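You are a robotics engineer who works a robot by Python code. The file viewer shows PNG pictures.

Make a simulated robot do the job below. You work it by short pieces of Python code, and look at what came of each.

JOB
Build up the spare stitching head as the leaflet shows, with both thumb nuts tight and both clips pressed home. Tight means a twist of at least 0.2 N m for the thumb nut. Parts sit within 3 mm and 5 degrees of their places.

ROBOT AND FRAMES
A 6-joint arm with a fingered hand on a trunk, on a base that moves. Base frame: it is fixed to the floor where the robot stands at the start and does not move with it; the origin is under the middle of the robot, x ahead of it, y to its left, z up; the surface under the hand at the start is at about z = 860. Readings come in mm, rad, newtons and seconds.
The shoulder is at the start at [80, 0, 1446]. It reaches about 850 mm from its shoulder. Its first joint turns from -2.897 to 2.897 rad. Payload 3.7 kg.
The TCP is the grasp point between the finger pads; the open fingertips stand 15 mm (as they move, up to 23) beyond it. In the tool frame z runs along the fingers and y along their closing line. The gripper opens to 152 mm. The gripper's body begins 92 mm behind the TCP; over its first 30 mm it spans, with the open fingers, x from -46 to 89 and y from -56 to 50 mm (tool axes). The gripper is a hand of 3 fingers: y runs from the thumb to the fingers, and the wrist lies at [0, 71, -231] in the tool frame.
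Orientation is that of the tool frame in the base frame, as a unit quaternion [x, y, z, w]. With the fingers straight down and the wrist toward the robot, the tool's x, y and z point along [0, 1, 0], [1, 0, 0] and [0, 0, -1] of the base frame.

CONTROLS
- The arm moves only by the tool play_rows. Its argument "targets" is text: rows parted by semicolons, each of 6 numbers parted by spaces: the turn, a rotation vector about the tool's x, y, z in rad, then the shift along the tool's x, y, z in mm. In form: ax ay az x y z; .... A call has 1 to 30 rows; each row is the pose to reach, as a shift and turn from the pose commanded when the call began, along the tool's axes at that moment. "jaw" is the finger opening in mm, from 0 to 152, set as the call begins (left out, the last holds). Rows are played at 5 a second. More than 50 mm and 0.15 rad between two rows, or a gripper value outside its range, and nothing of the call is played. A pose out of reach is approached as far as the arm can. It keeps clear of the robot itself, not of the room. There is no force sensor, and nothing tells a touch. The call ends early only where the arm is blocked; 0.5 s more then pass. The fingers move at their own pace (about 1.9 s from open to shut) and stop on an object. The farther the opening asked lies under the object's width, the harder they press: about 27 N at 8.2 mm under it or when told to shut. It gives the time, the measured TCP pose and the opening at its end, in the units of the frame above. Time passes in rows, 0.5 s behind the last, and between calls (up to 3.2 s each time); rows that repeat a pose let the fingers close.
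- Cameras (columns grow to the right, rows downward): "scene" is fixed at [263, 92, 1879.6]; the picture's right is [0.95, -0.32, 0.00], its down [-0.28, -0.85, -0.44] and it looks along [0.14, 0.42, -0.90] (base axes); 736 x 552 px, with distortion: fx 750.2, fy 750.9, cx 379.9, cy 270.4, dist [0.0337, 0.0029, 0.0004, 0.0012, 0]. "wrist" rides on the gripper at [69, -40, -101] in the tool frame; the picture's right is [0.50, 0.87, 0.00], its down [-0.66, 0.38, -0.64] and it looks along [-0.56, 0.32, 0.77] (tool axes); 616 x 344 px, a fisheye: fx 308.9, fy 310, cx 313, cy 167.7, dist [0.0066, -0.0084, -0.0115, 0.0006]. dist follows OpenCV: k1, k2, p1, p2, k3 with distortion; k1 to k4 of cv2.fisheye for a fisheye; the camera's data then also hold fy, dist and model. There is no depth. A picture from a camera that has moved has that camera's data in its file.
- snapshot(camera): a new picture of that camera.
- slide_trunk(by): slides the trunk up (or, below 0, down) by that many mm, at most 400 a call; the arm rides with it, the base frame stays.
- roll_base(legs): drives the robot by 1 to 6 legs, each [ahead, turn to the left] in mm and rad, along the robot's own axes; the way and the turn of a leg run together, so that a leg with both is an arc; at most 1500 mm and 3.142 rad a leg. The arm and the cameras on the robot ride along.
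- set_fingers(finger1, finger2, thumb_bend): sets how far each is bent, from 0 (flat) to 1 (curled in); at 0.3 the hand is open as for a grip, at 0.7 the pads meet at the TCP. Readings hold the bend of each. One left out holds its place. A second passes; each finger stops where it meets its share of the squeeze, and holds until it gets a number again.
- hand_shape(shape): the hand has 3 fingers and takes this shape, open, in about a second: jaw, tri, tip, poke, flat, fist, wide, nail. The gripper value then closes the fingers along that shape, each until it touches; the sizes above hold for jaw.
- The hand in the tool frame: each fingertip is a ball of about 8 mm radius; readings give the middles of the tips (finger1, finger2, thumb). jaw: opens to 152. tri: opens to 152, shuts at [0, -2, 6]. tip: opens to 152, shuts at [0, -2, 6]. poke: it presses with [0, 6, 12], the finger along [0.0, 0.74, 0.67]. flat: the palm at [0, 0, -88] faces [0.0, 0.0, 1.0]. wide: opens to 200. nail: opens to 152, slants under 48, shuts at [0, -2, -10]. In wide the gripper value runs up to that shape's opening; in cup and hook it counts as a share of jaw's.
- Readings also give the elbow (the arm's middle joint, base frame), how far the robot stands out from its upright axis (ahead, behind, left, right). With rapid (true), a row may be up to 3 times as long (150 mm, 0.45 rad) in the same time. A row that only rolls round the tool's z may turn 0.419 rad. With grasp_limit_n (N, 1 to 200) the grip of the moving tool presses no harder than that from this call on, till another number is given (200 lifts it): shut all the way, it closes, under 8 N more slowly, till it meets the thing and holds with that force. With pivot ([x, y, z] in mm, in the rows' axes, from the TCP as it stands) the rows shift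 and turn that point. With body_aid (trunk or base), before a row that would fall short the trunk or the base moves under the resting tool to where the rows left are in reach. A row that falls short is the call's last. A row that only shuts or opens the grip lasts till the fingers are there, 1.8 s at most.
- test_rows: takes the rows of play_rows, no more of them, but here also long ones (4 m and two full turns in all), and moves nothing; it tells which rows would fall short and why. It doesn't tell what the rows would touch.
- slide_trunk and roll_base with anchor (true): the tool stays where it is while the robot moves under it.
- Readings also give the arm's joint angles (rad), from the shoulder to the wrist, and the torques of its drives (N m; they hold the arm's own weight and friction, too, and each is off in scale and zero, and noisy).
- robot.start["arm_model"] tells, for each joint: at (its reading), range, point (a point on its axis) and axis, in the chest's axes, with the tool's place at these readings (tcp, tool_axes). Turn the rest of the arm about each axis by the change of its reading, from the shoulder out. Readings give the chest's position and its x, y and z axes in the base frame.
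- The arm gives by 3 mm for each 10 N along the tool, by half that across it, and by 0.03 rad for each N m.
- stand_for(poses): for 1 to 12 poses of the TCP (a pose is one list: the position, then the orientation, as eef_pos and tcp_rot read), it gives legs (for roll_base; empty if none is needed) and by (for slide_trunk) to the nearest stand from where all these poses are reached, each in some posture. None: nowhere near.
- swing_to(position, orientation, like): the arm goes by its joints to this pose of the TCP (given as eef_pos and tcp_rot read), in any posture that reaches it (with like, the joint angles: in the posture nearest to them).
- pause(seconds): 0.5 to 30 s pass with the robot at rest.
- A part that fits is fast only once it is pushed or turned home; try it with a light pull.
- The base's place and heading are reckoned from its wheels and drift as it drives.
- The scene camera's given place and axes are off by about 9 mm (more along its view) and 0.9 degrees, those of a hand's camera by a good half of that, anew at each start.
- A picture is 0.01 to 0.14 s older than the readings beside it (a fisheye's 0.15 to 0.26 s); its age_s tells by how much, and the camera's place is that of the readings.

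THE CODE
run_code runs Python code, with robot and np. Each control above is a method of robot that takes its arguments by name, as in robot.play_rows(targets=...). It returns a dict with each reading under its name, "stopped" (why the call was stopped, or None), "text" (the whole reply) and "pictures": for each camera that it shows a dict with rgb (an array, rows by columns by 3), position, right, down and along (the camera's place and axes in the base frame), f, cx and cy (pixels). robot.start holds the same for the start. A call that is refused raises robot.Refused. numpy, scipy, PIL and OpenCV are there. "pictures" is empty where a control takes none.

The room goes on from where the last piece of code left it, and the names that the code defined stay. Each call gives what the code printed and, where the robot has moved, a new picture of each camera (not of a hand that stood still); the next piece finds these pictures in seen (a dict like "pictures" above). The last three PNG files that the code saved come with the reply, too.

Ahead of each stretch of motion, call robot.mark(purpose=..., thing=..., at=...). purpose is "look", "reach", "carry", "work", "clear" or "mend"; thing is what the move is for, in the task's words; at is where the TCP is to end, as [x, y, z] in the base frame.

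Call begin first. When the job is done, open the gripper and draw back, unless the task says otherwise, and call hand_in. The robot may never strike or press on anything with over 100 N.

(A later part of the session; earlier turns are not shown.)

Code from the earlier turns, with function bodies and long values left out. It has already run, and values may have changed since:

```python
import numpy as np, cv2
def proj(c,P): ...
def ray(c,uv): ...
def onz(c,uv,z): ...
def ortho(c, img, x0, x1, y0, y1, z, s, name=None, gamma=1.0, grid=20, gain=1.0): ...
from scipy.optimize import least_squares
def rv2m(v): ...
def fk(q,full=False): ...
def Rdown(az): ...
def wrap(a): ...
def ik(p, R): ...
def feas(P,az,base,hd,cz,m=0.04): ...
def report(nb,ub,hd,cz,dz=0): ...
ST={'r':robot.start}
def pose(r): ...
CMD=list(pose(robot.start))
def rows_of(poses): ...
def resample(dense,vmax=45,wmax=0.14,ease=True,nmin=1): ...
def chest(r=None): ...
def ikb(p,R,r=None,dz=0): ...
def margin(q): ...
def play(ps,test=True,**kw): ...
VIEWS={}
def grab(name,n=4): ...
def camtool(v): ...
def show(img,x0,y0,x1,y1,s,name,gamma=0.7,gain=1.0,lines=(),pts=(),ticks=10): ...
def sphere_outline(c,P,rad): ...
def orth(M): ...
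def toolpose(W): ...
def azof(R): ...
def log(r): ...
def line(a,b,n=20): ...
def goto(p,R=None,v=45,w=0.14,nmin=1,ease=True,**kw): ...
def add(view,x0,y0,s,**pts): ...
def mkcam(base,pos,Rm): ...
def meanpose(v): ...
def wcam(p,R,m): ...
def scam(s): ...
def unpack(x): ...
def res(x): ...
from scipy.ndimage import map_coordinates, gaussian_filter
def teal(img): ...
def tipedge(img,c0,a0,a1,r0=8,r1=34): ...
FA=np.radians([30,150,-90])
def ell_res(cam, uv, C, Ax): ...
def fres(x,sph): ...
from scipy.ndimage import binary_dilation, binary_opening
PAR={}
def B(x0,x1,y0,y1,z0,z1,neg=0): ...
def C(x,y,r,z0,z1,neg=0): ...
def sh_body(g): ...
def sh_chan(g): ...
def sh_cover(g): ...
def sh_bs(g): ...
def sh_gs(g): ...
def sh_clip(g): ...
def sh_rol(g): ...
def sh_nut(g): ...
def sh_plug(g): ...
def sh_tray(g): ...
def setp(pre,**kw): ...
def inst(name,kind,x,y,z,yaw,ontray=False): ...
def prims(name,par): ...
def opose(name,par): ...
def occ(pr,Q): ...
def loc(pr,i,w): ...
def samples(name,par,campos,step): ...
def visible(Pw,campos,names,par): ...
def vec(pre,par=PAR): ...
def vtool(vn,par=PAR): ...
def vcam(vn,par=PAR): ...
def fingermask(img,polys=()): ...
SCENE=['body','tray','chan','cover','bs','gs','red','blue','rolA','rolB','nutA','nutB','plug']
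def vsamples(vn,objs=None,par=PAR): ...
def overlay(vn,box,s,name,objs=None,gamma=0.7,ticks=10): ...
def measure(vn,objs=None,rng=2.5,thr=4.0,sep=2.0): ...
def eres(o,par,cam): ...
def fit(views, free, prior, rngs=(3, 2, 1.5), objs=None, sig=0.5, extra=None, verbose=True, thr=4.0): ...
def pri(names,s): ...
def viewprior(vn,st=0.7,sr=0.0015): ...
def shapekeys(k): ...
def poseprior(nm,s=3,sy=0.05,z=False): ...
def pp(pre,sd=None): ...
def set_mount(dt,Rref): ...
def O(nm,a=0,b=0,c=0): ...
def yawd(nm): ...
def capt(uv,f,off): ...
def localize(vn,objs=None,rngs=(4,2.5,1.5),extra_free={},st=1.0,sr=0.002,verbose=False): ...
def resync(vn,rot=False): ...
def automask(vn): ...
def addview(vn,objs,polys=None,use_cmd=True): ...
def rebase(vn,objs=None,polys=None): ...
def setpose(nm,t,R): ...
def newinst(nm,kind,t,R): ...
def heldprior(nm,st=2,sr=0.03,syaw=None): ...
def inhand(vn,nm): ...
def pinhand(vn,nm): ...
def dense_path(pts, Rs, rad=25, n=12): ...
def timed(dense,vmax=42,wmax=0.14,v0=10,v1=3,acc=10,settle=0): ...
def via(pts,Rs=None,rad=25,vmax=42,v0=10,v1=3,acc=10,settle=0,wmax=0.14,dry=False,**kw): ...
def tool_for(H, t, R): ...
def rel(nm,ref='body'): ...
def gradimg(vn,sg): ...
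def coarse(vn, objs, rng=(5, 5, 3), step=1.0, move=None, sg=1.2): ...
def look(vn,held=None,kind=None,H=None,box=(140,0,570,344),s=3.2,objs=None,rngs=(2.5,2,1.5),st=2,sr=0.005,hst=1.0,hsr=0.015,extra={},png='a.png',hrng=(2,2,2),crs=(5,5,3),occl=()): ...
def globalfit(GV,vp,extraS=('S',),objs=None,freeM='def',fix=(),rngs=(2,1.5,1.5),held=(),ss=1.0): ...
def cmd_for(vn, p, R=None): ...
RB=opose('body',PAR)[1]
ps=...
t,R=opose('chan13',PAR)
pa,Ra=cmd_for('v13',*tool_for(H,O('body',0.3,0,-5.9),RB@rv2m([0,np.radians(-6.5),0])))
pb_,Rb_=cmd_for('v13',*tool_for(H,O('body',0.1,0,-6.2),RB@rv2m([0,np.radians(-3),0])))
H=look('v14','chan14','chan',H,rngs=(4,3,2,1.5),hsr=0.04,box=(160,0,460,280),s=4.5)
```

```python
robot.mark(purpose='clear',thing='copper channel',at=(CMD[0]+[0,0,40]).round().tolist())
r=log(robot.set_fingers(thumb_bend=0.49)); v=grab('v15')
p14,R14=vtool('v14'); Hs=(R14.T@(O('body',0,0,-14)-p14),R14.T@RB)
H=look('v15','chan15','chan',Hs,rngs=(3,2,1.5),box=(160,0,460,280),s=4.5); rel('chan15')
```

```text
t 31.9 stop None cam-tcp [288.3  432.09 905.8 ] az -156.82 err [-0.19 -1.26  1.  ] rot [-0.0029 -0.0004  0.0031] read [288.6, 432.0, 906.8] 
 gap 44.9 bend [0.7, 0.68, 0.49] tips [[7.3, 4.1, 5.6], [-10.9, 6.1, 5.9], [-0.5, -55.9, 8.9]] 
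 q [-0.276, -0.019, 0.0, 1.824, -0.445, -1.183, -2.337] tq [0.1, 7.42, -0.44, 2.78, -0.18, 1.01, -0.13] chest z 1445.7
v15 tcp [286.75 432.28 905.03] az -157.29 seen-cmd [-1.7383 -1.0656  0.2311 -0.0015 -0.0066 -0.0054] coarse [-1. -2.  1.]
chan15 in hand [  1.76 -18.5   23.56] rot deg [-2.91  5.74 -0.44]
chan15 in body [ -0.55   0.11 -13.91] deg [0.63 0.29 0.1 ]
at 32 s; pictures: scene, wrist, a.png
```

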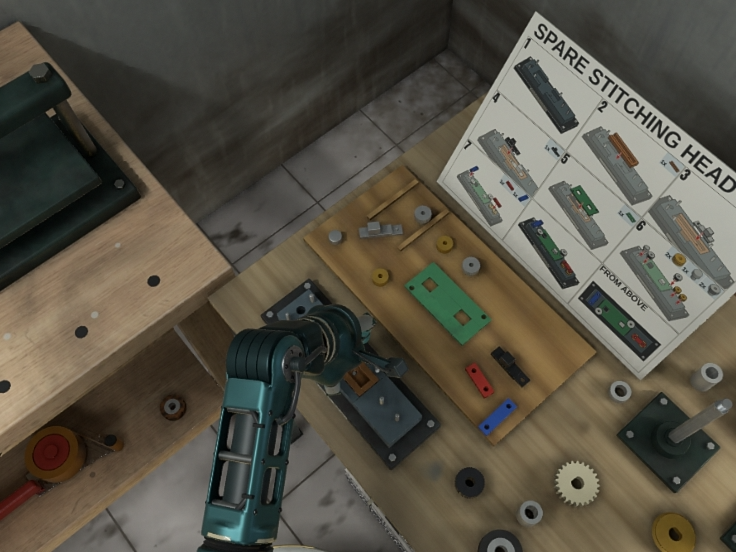

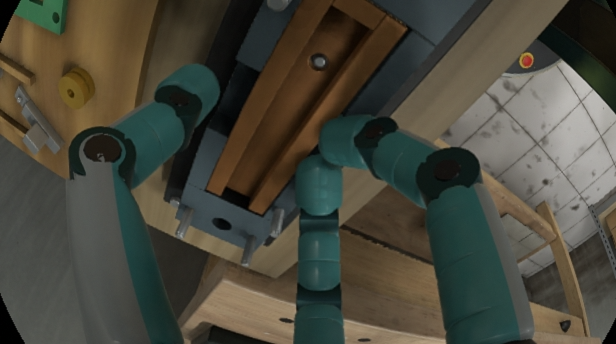

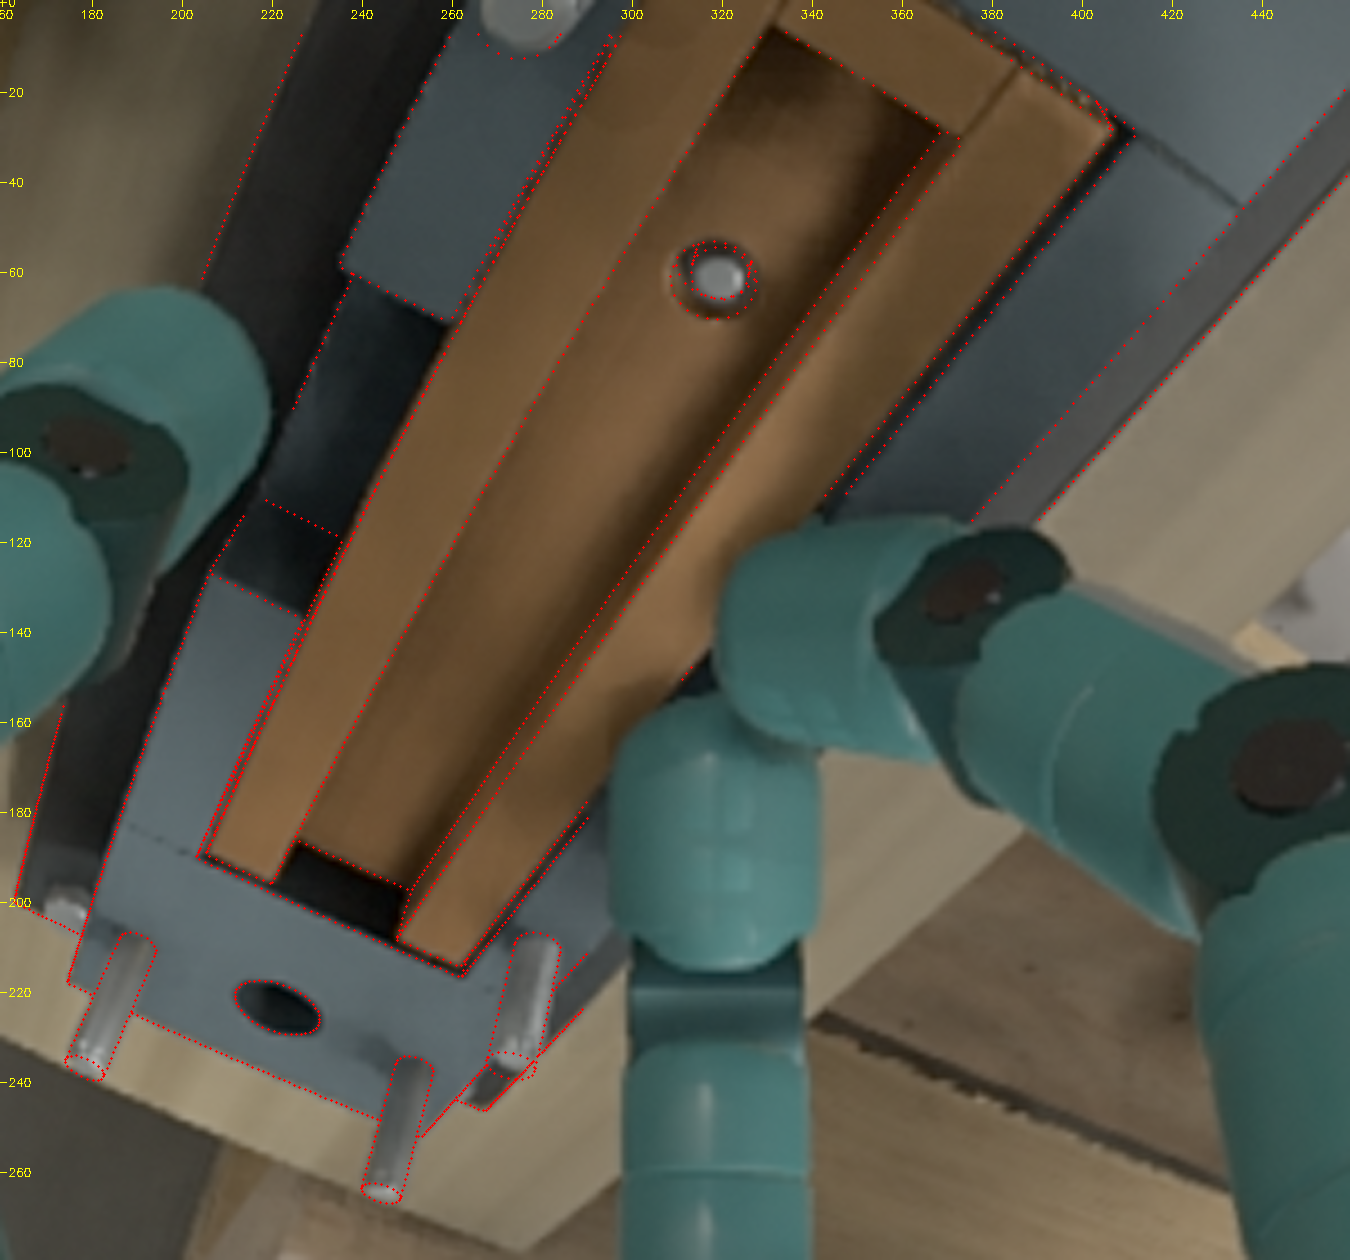

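```python
newinst('chanS','chan',O('body',-0.4,0.1,-14),RB); SCENE.append('chanS')
def okq(q,m=0.05): return q is not None and margin(q)>m and q[2]>0.3
def ranges(P,dz):
    out=[];a0=None
    for a in range(0,361,1):
        f=a<360 and okq(ikb(P,Rdown(a),dz=dz))
        if f and a0 is None:a0=a
        if not f and a0 is not None: out.append((a0,a-1));a0=None
    return out
T={'gs pick':O('gs',0,0,24.5),'gs place':O('body',31.2,0,15),'bs pick':O('bs',0,0,24.5),'bs place':O('body',-37.4,0,15),'cover':O('cover',0,0,14),'cover pl':O('body',0,0,14),
'rolA':O('rolA',0,0,14),'rolB':O('rolB',0,0,14),'rol1':O('body',87.6,0,14),'rol2':O('body',118,0,14),'plug':O('plug',0,0,14),'plug pl':O('body',-87.3,0,14),'nutA':O('nutA',0,0,22),'nutB':O('nutB',0,0,22),'nutL':O('body',-51,-23.6,27),'nutR':O('body',51,23.6,27),'red':O('red',0,0,14),'red pl':O('body',103,0,26),'blue':O('blue',0,0,14),'blue pl':O('body',-87.3,0,26)}
for k,P_ in T.items():
    print(k,P_.round(),' | '.join('%d: %s'%(dz,ranges(P_,dz)) for dz in (32,0,-80,-140,-200)))
print([(k,round(yawd(k),1)) for k in ('gs','bs','cover','red','blue','body')])
```

```text
gs pick [410. 620. 893.] 32: [] | 0: [] | -80: [(185, 230), (247, 292)] | -140: [(166, 229), (248, 311)] | -200: [(153, 227), (249, 323)]
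gs place [317. 411. 912.] 32: [(122, 225), (242, 345)] | 0: [(133, 225), (243, 334)] | -80: [(156, 223), (245, 311)] | -140: [(174, 220), (247, 293)] | -200: [(213, 216), (251, 254)]
bs pick [523. 367. 893.] 32: [(128, 204), (218, 294)] | 0: [(110, 203), (219, 312)] | -80: [(95, 201), (221, 327)] | -140: [(119, 199), (222, 303)] | -200: [(135, 198), (224, 287)]
bs place [290. 474. 912.] 32: [(0, 5), (119, 234), (250, 359)] | 0: [(134, 233), (251, 350)] | -80: [(158, 231), (253, 326)] | -140: [(175, 229), (255, 309)] | -200: [(200, 226), (258, 283)]
cover [477. 477. 882.] 32: [(172, 217), (230, 275)] | 0: [(153, 216), (231, 295)] | -80: [(116, 215), (233, 331)] | -140: [(92, 92), (113, 213), (235, 335)] | -200: [(135, 212), (236, 312)]
cover pl [305. 440. 911.] 32: [(122, 229), (246, 353)] | 0: [(134, 229), (246, 341)] | -80: [(157, 227), (249, 318)] | -140: [(175, 224), (251, 300)] | -200: [(205, 221), (254, 270)]
rolA [504. 566. 882.] 32: [] | 0: [] | -80: [(194, 221), (236, 262)] | -140: [(170, 219), (237, 287)] | -200: [(155, 218), (238, 301)]
rolB [396. 544. 882.] 32: [(182, 229), (242, 288)] | 0: [(163, 228), (243, 308)] | -80: [(126, 226), (245, 344)] | -140: [(126, 225), (246, 345)] | -200: [(148, 223), (248, 323)]
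rol1 [339. 359. 911.] 32: [(118, 217), (234, 333)] | 0: [(128, 217), (234, 322)] | -80: [(150, 215), (236, 301)] | -140: [(170, 212), (239, 281)] | -200: []
rol2 [351. 331. 911.] 32: [(115, 213), (229, 326)] | 0: [(125, 212), (229, 316)] | -80: [(147, 210), (232, 295)] | -140: [(167, 207), (234, 274)] | -200: []
plug [351. 627. 882.] 32: [] | 0: [(222, 238), (250, 265)] | -80: [(175, 235), (252, 313)] | -140: [(156, 234), (254, 332)] | -200: [(142, 232), (255, 346)]
plug pl [271. 520. 911.] 32: [(0, 37), (97, 239), (255, 359)] | 0: [(0, 7), (127, 238), (256, 359)] | -80: [(157, 236), (258, 337)] | -140: [(173, 234), (260, 321)] | -200: [(193, 232), (262, 301)]
nutA [526. 516. 890.] 32: [] | 0: [] | -80: [(164, 215), (232, 282)] | -140: [(145, 213), (233, 301)] | -200: [(133, 212), (234, 314)]
nutB [487. 619. 890.] 32: [] | 0: [] | -80: [] | -140: [(204, 224), (240, 261)] | -200: [(185, 223), (242, 280)]
nutL [263. 478. 924.] 32: [(132, 237), (254, 359)] | 0: [(144, 236), (255, 347)] | -80: [(167, 234), (257, 325)] | -140: [(185, 232), (259, 306)] | -200: [(219, 228), (263, 272)]
nutR [347. 402. 924.] 32: [(120, 221), (238, 338)] | 0: [(131, 220), (238, 327)] | -80: [(153, 218), (241, 305)] | -140: [(172, 215), (243, 286)] | -200: []
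red [479. 354. 882.] 32: [(98, 205), (220, 327)] | 0: [(72, 204), (220, 352)] | -80: [(112, 202), (222, 313)] | -140: [(129, 201), (224, 296)] | -200: [(146, 198), (226, 279)]
red pl [345. 345. 923.] 32: [(121, 215), (231, 326)] | 0: [(130, 214), (232, 316)] | -80: [(152, 212), (234, 294)] | -140: [(174, 209), (237, 272)] | -200: []
blue [484. 299. 882.] 32: [(65, 198), (213, 346)] | 0: [(71, 197), (214, 340)] | -80: [(110, 195), (216, 301)] | -140: [(127, 194), (217, 284)] | -200: [(145, 191), (220, 266)]
blue pl [271. 520. 923.] 32: [(0, 239), (255, 359)] | 0: [(0, 0), (134, 238), (256, 359)] | -80: [(160, 236), (258, 334)] | -140: [(177, 234), (260, 317)] | -200: [(198, 231), (263, 296)]
[('gs', np.float64(169.5)), ('bs', np.float64(-69.3)), ('cover', np.float64(-66.5)), ('red', np.float64(-77.6)), ('blue', np.float64(24.3)), ('body', np.float64(-67.0))]
at 32 s; pictures: none, as the robot has not moved
```

```python
def trunk(by):
    r=robot.slide_trunk(by=by); CMD[0]=CMD[0]+[0,0,by]; ST['dz']=ST.get('dz',0)+by; return log(r)
r=via([CMD[0]+[0,0,34]],[203],v0=8,v1=12); v=grab('v16')
azg=yawd('gs')+30; pg=O('gs',0,0,24.5)
robot.mark(purpose='reach',thing='grey slider',at=pg.round().tolist())
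r=via([pg+[0,0,80+24]],[azg],v0=20,v1=8,acc=14,jaw=34,grasp_limit_n=16)
r=trunk(-80); v=grab('v17')
look('v16',png='b.png')
look('v17',box=(100,0,560,344),s=3,extra=poseprior('gs',1.5,0.03)); pinhand('v17','gs')
```

```text
t 33.0 stop None cam-tcp [289.15 434.37 938.91] az -156.83 err [0.66 1.02 0.11] rot [-0.0009 -0.0038  0.0029] read [289.7, 432.0, 939.1] 
 gap 40.4 bend [0.69, 0.69, 0.49] tips [[9.1, 4.7, 5.9], [-8.8, 4.4, 6.1], [0.0, -48.8, 6.8]] 
 q [-0.309, 0.075, 0.0, 1.862, -0.471, -1.41, -2.431] tq [-0.12, 9.88, -0.44, 3.11, -0.21, 0.57, -0.24] chest z 1445.7
t 35.1 stop None cam-tcp [409.85 622.01 997.05] az -160.65 err [-0.05  1.9   0.46] rot [-0.002   0.0025 -0.0027] read [409.8, 621.5, 997.9] 
 gap 34.4 bend [0.61, 0.61, 0.61] tips [[22.3, 13.3, 5.6], [-20.8, 11.8, 5.9], [-0.1, -26.1, 6.0]] 
 q [-0.244, 0.848, 0.0, 0.784, -0.51, -1.143, -2.281] tq [-0.34, 19.86, -0.45, 3.38, -0.35, 0.66, -0.13] chest z 1445.7
t 36.6 stop None cam-tcp [409.17 620.31 916.05] az -160.44 err [-0.74  0.2  -0.54] rot [0.0011 0.0015 0.0009] read [409.0, 621.2, 916.7] 
 gap 34.4 bend [0.61, 0.61, 0.61] tips [[22.3, 13.3, 5.6], [-20.8, 11.8, 5.9], [-0.1, -26.1, 6.0]] 
 q [-0.244, 0.845, 0.0, 0.789, -0.511, -1.143, -2.281] tq [-0.27, 20.49, -0.5, 2.88, -0.33, 0.68, -0.13] chest z 1365.5
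v16 tcp [287.37 432.81 937.76] az -156.90 seen-cmd [-1.1223 -0.5349 -1.0411  0.0036 -0.0045  0.0017] coarse [-1.  0. -1.]
v17 tcp [409.23 622.1  915.16] az -160.62 seen-cmd [-0.6748  1.9886 -1.4318  0.0041  0.0014 -0.0021] coarse [ 0.  2. -1.]
gs in hand [ 1.79 -0.22 47.06] rot deg [  0.26   0.15 121.15]
at 37 s; pictures: scene, wrist, b.png, a.png
```

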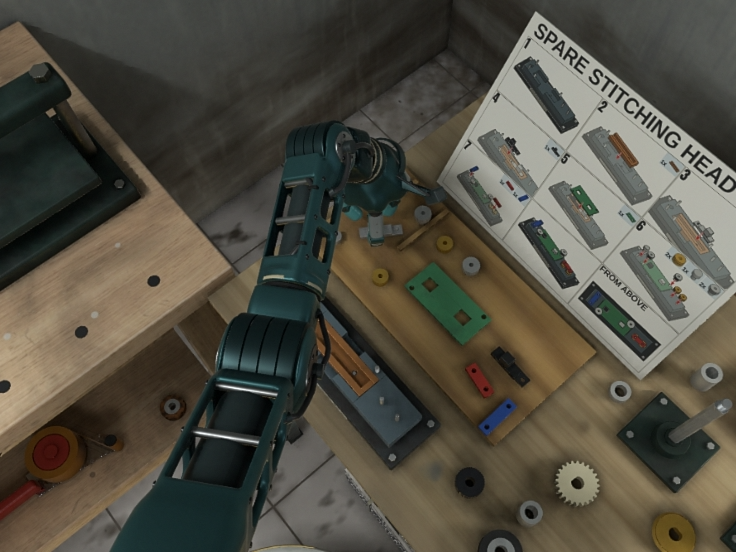

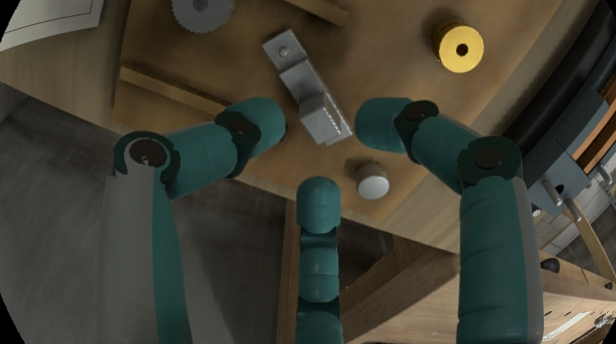

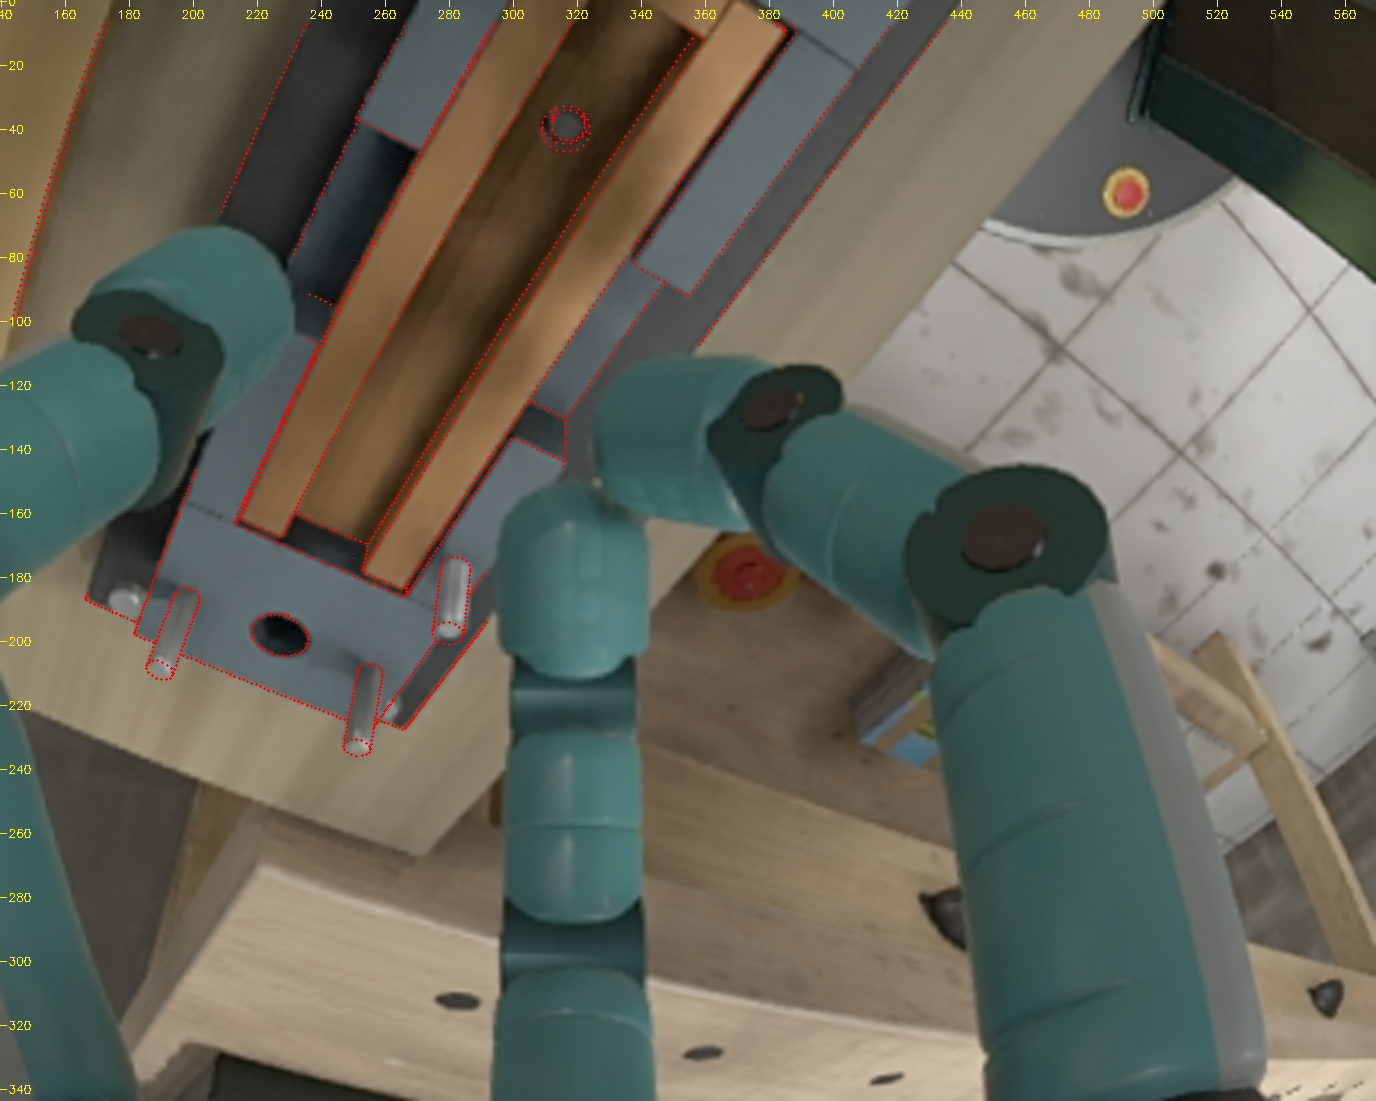

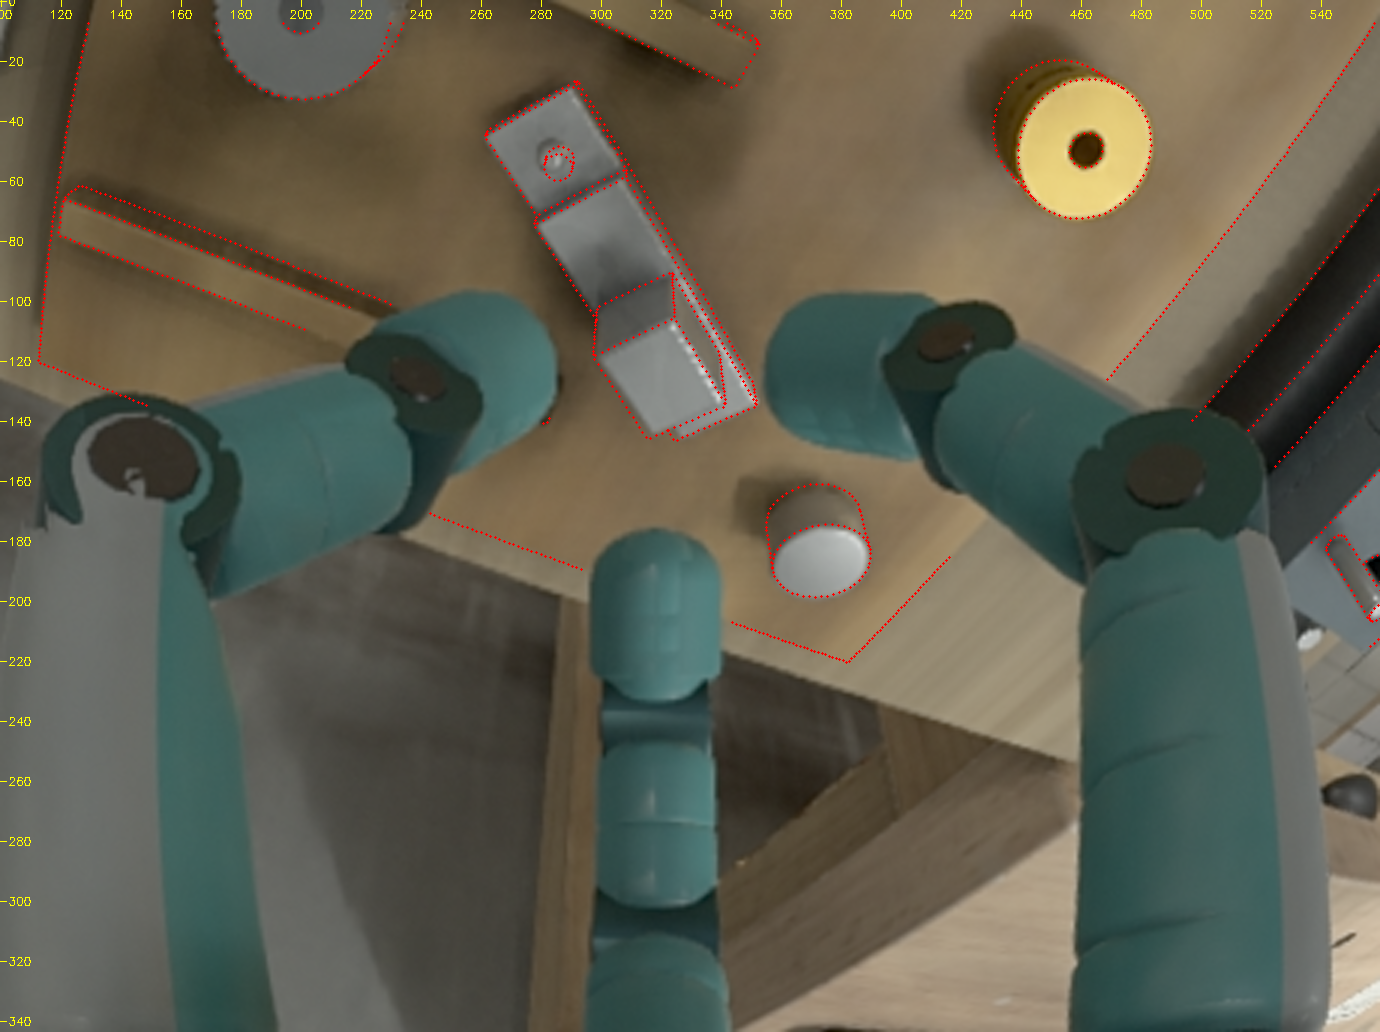

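```python
setp('gs',w=7.74,h=7.7,t=3.6,lw=6.1,ll=8.7,lh=23.7,a0=21.8,a2=-42,a1=-26.5,ha=-34,hr=2.4,ph=7.3)
pr=pri(shapekeys('gs'),1.0); pr.update(pri(['gs.w','gs.lw','gs.h','gs.lh'],0.15)); pr.update(poseprior('gs',1.5,0.03))
sd=fit(['v17','v9','v16','v12','v14','v2'],list(pr),pr,rngs=(3,2,1.5,1.5),objs=['gs']); pp('gs',sd); pp('@gs'); pp('bs'); pinhand('v17','gs')
overlay('v17',(240,10,400,210),7,'a.png'); overlay('v9',(0,70,110,210),8,'b.png')
```

```text
rng 3 n 1378 med 0.472
rng 2 n 1377 med 0.335
rng 1.5 n 1354 med 0.293
rng 1.5 n 1362 med 0.291
gs a0=22.06(0.12) a1=-27.12(0.17) a2=-43.25(0.15) w=8.12(0.03) h=7.35(0.06) t=3.32(0.10) ll=8.83(0.10) lw=6.11(0.05) lh=23.95(0.07) ha=-34.66(0.30) hr=1.55(0.17) ph=6.73(0.31)
@gs x=409.91 y=620.38 z=0.00 yaw=169.13 rx=0.00 ry=0.00
bs a0=-22.84 a1=24.23 a2=40.45 w=7.76 h=7.72 t=4.28 ll=7.75 lw=6.05 lh=23.70 ha=33.42 hr=3.27
gs in hand [ 2.05 -0.07 47.06] rot deg [  0.26   0.15 120.26]
at 37 s; pictures: a.png, b.png
```

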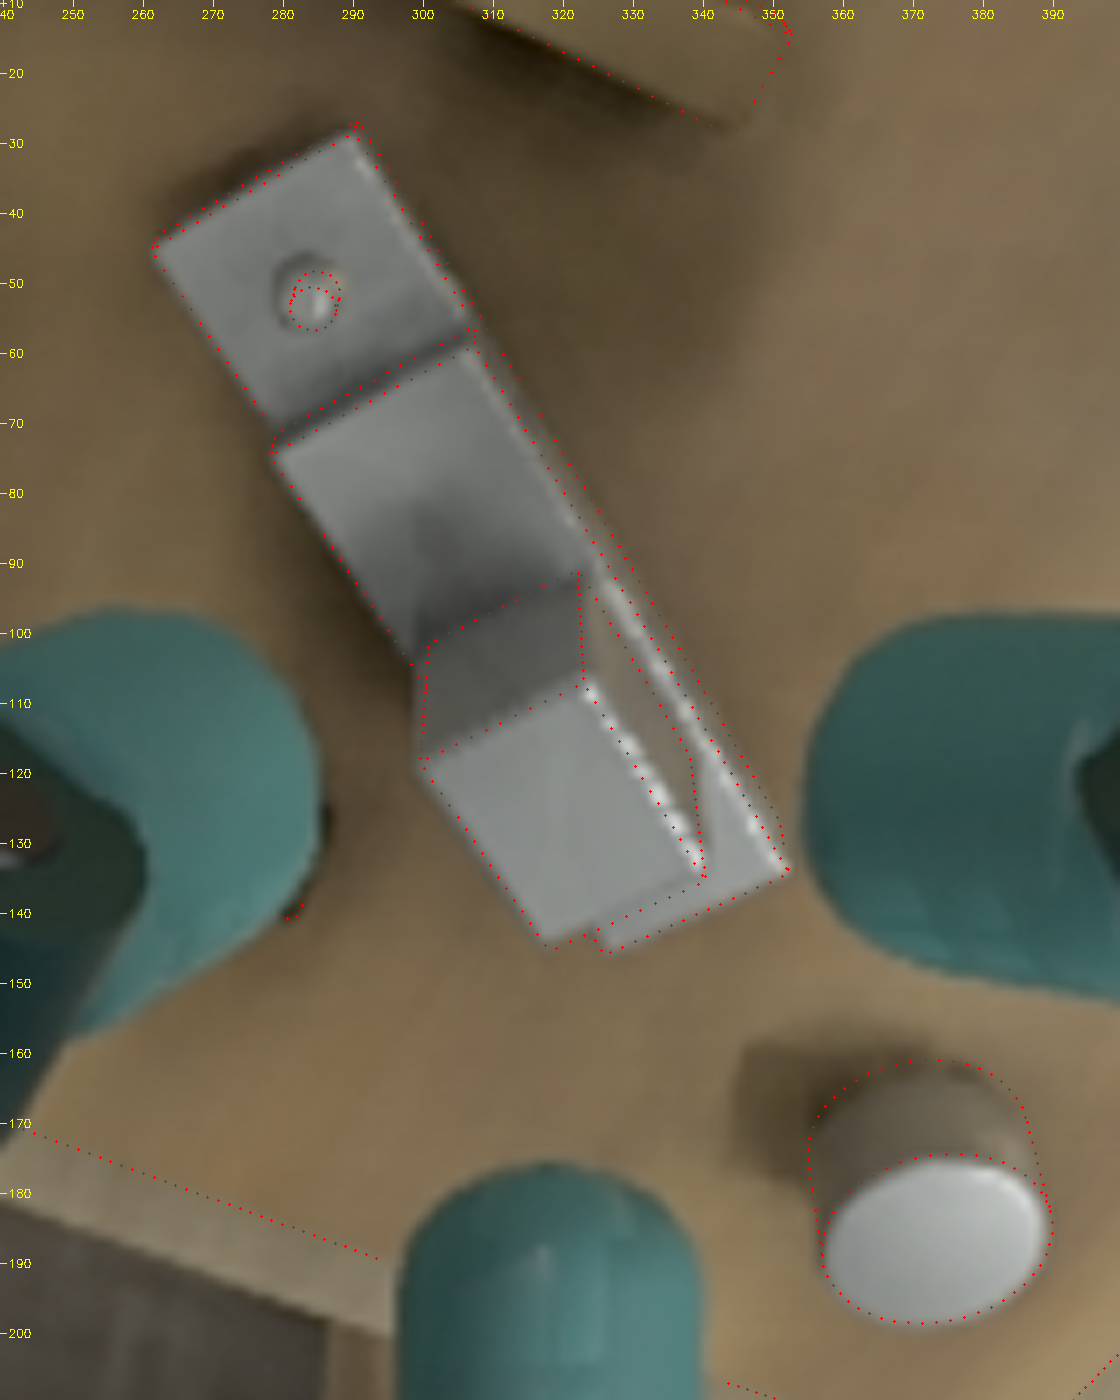

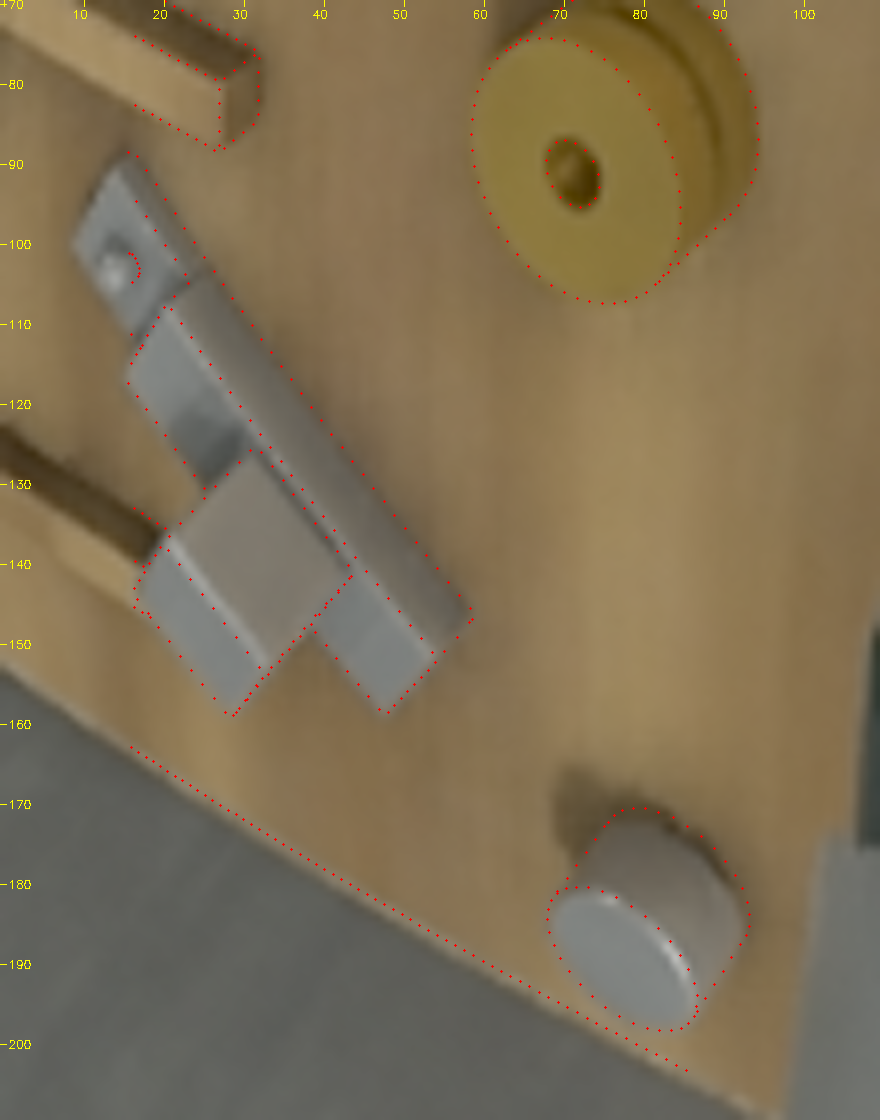

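```python
setp('gs',ha=-35.1,hr=2.3,ph=7.0)
pc,Rc_=cmd_for('v17',O('gs',0,-2.9,24.3),Rdown(yawd('gs')+30))
r=via([pc],[Rc_],v0=8,v1=3,acc=8)
r=play([tuple(CMD)],jaw=0,grasp_limit_n=16); v=grab('v18')
SCENE.remove('gs'); 
p,R=vtool('v17'); Rn=Rdown(yawd('gs')+30); Hg=(Rn.T@(O('gs')-O('gs',0,-2.9,24.3)),Rn.T@opose('gs',PAR)[1])
H=look('v18','gs18','gs',Hg,box=(200,10,440,250),s=5.5,hsr=0.03); print(opose('gs18',PAR)[0]-O('gs'))
```

```text
t 37.7 stop None cam-tcp [410.98 623.48 893.38] az -160.49 err [-0.15  2.24 -0.44] rot [0.0035 0.0033 0.0046] read [411.4, 621.4, 893.1] 
 gap 34.4 bend [0.61, 0.61, 0.61] tips [[22.3, 13.3, 5.6], [-20.8, 11.8, 5.9], [-0.1, -26.1, 6.0]] 
 q [-0.243, 0.878, 0.0, 0.63, -0.543, -1.035, -2.213] tq [-0.3, 20.21, -0.46, 3.51, -0.33, 0.58, -0.16] chest z 1365.6
t 39.4 stop None cam-tcp [410.89 623.24 893.2 ] az -160.51 err [-0.24  2.   -0.62] rot [0.0039 0.0033 0.0042] read [411.3, 621.3, 893.0] 
 gap 15.5 bend [0.66, 0.69, 0.67] tips [[14.8, 8.5, 6.0], [-10.4, 5.2, 3.3], [-0.4, -11.4, 4.4]] 
 q [-0.243, 0.878, 0.0, 0.632, -0.543, -1.035, -2.213] tq [-0.03, 21.01, -0.41, 3.0, -0.31, 0.61, -0.18] chest z 1365.5
v18 tcp [410.41 623.18 891.54] az -160.59 seen-cmd [-0.7207  1.9355 -2.2786  0.0053  0.0023  0.0029] coarse [ 0.  2. -2.]
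gs18 in hand [ 2.83  4.36 23.07] rot deg [ -0.95  -2.58 120.33]
[-2.68913821 -1.29685558  0.38159035]
at 39 s; pictures: scene, wrist, a.png
```

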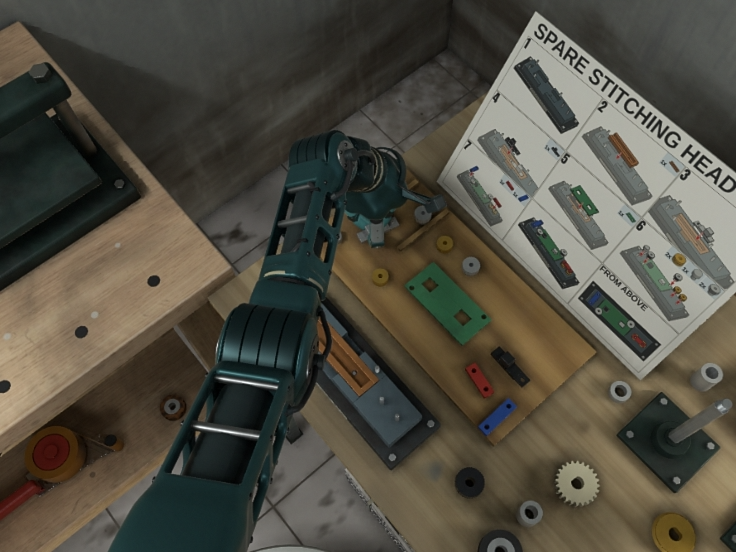

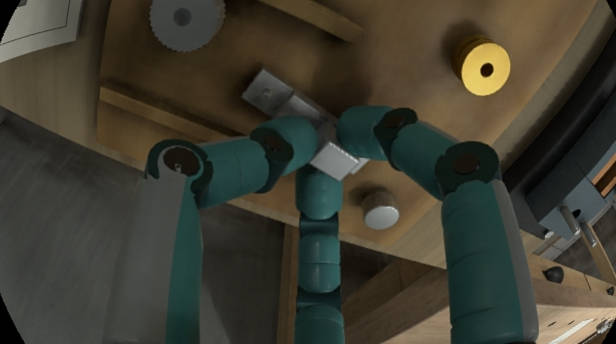

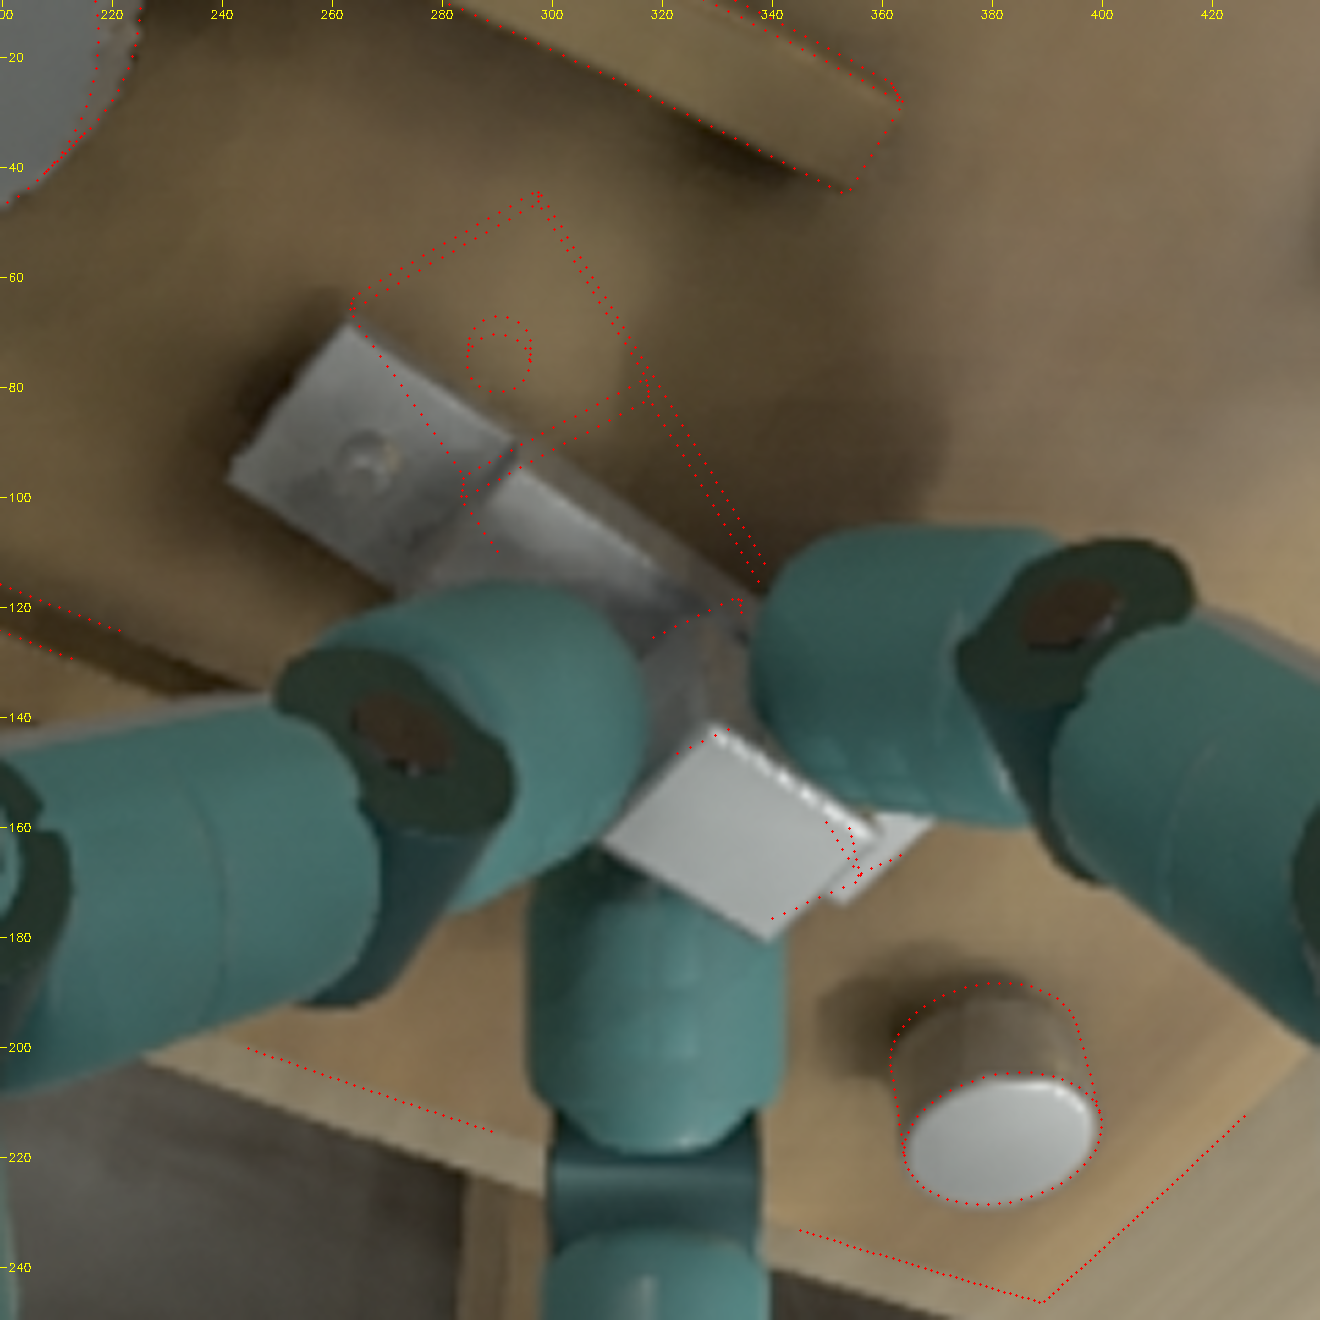

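```python
def automask(vn,tipr=6.0):
    r=VIEWS[vn]['r']; c_=wcam(np.zeros(3),np.eye(3),vec('M')); polys=[]
    for f,t in enumerate(r['fingertips']):
        t=np.array(t); er=np.array([np.cos(FA[f]),np.sin(FA[f]),0]); rad=t@er; xs=[13,41,62,68,84]
        j2=t+er*np.interp(rad,xs,[17,10,4,4,-2])+np.array([0,0,np.interp(rad,xs,[-15,-21,-23,-23,-23])])
        j1=t+er*np.interp(rad,xs,[33,21,10,4,-14])+np.array([0,0,np.interp(rad,xs,[-47,-56,-58,-58,-57])])
        j0=er*50+[0,0,-100]
        for a,b,ra,rb in((t*0.25+j2*0.75,j2,9,10.5),(j2,j1,10.5,12),(j1,j0,12,12)):
            pts=np.vstack([sphere_outline(c_,a+(b-a)*s,ra+(rb-ra)*s) for s in np.linspace(0,1,4)])
            polys.append(cv2.convexHull(np.clip(pts,-500,1200).astype(np.int32))[:,0])
    return polys
def fingermask(img,polys=()):
    im=gaussian_filter(np.asarray(img,np.float32),(1,1,0)); R_,G_,B_=im[...,0],im[...,1],im[...,2]
    m=(G_>1.35*R_+2)&(B_>0.78*G_)&(B_<1.12*G_)
    m=binary_opening(m,iterations=2); m=binary_dilation(m,iterations=2).astype(np.uint8); m2=np.zeros_like(m)
    for p in polys: cv2.fillPoly(m2,[np.int32(p)],1)
    m2[:3]=1;m2[-3:]=1;m2[:,:12]=1;m2[:,-12:]=1
    return binary_dilation(m2,iterations=3)|(m>0)
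def zpx(x0,y0,s,X,Y): return np.array([(X+0.5)/s-0.5+x0,(Y+0.5)/s-0.5+y0])
def ptfit(vn,nm,pairs,st=3,sr=0.05):
    cam=vcam(vn); t0,R0=opose(nm,PAR); L=np.array([a for a,b in pairs],float); U=np.array([b for a,b in pairs])
    def f(x):
        R=rv2m([x[3],x[4],0])@rv2m([0,0,x[5]])@R0
        return np.r_[(proj(cam,L@R.T+t0+x[:3])-U).ravel()/0.5,x[:2]/20,x[2]/st,x[3:5]/sr]
    s=least_squares(f,np.zeros(6)); x=s.x; setpose(nm,t0+x[:3],rv2m([x[3],x[4],0])@rv2m([0,0,x[5]])@R0); print('ptfit res',(s.fun[:2*len(L)]*0.5).round(1))
g=lambda k:PAR['gs.'+k]; Z=lambda X,Y:zpx(200,10,5.5,X,Y)
setpose('gs18',O('gs'),opose('gs',PAR)[1]); rebase('v18')
ptfit('v18','gs18',[((g('a2'),g('w'),g('t')),Z(347,321)),((g('a2'),-g('w'),g('t')),Z(226,478)),((-g('ll'),g('lw'),g('lh')),Z(715,725)),((-g('ll'),-g('lw'),g('lh')),Z(601,843)),((g('ll'),-g('lw'),g('lh')),Z(767,943)),((g('ll'),g('lw'),g('lh')),Z(881,838)),((g('a0'),-g('w'),g('h')),Z(843,908))])
hp=heldprior('gs18',1,0.03); fit(['v18'],list(hp),hp,rngs=(2,1.5),objs=['gs18']); H=pinhand('v18','gs18'); pp('@gs18'); print(PAR['@tray.z'])
overlay('v18',(200,10,440,250),5.5,'a.png')
```

```text
ptfit res [ 0.  -0.1  0.1  0.4 -0.9 -0.1 -0.1 -1.3  1.3  0.3  0.4  1.2 -0.7 -0.5]
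rng 2 n 260 med 0.4
rng 1.5 n 248 med 0.402
gs18 in hand [ 1.82  4.5  22.33] rot deg [-1.97 -5.53 99.26]
@gs18 x=406.75 y=619.99 z=869.21 yaw=-169.92 rx=-4.90 ry=1.80
868.089941813405
at 39 s; pictures: a.png
```

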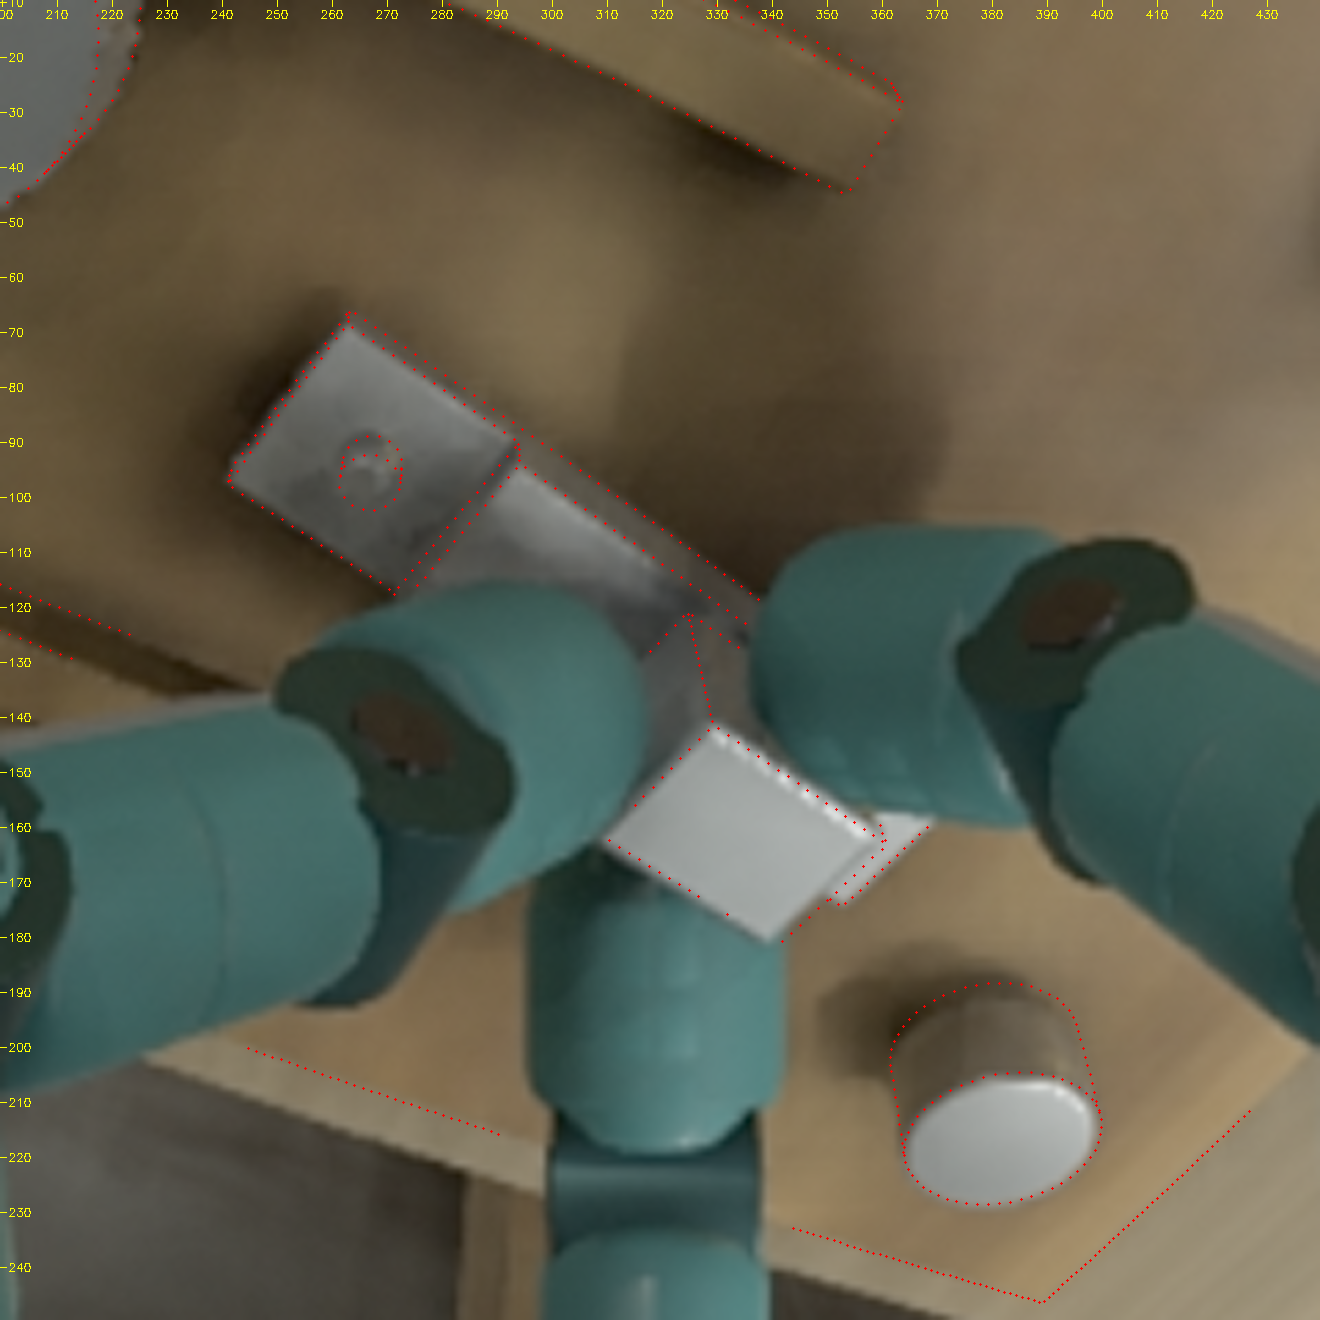

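```python
robot.mark(purpose='carry',thing='grey slider',at=O('body',31.2,0,14).round().tolist())
r=trunk(80); v=grab('v19')
H=look('v19','gs19','gs',H,box=(200,10,440,250),s=5.5,hsr=0.03)
def jpath(pb,Rb,lift=0,n=120):
    c,Rc=chest(); qa=ikb(*CMD); qb=ikb(pb,Rb); ts=np.linspace(0,1,n); d=[]
    for t in ts:
        p,R=fk(qa+(qb-qa)*t); d.append((Rc@p+c+[0,0,-2],Rc@R))
    e0=CMD[0]-d[0][0]; e1=pb-d[-1][0]
    d=[(p+e0*(1-t)+e1*t+[0,0,lift*4*t*(1-t)],R) for (p,R),t in zip(d,ts)]; d[0]=tuple(CMD); d[-1]=(np.array(pb),Rb)
    return d
pT,RT=tool_for(H,O('body',30.8,0,26),RB); print(pT,azof(RT),ikb(pT,RT))
d=jpath(pT,RT)
for p,R in d[::10]: print(p.round(),np.degrees(np.arccos(min(-R[2,2],1))).round(),azof(R).round(),ikb(p,R).round(2))
print(len(timed(d)))
```

```text
t 40.9 stop None cam-tcp [411.68 622.79 970.97] az -160.57 err [ 0.55  1.55 -2.85] rot [0.0018 0.0029 0.0032] read [411.2, 622.1, 972.9] 
 gap 16.0 bend [0.66, 0.69, 0.67] tips [[14.4, 8.4, 4.7], [-11.4, 6.0, 3.8], [-0.4, -10.1, 3.0]] 
 q [-0.243, 0.878, 0.0, 0.627, -0.545, -1.031, -2.21] tq [-0.26, 20.4, -0.37, 3.58, -0.24, 0.49, -0.25] chest z 1446.9
v19 tcp [410.35 622.92 972.53] az -160.50 seen-cmd [-0.7731  1.6772 -1.2924  0.0032  0.0013  0.0044] coarse [ 0.  2. -1.]
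gs19 in hand [ 1.2   4.05 22.33] rot deg [-1.87 -3.69 96.81]
[312.56701019 414.40206137 944.62525069] -60.127020188355665 [ 0.06580872  0.12765953  1.82734918  0.63393968 -1.66699116  1.97763185]
[411. 621. 974.] 0.0 -161.0 [-0.24  0.88  0.64 -0.54 -1.05 -2.21]
[394. 643. 967.] 16.0 -180.0 [-0.22  0.81  0.74 -0.45 -1.1  -1.86]
[390. 662. 971.] 31.0 160.0 [-0.19  0.75  0.84 -0.35 -1.15 -1.51]
[397. 674. 981.] 44.0 137.0 [-0.17  0.69  0.94 -0.25 -1.2  -1.16]
[413. 673. 992.] 54.0 113.0 [-0.14  0.63  1.04 -0.15 -1.25 -0.8 ]
[ 433.  659. 1000.] 60.0 87.0 [-0.11  0.56  1.14 -0.05 -1.31 -0.45]
[ 450.  633. 1000.] 62.0 60.0 [-0.09  0.5   1.24  0.05 -1.36 -0.1 ]
[459. 598. 993.] 59.0 33.0 [-0.06  0.44  1.34  0.15 -1.41  0.25]
[455. 557. 979.] 53.0 9.0 [-0.04  0.37  1.44  0.25 -1.46  0.6 ]
[437. 516. 964.] 43.0 -13.0 [-0.01  0.31  1.54  0.35 -1.52  0.96]
[405. 477. 950.] 31.0 -31.0 [ 0.02  0.25  1.64  0.45 -1.57  1.31]
[360. 442. 943.] 17.0 -47.0 [ 0.04  0.18  1.74  0.54 -1.62  1.66]
39
at 41 s; pictures: scene, wrist, a.png
```

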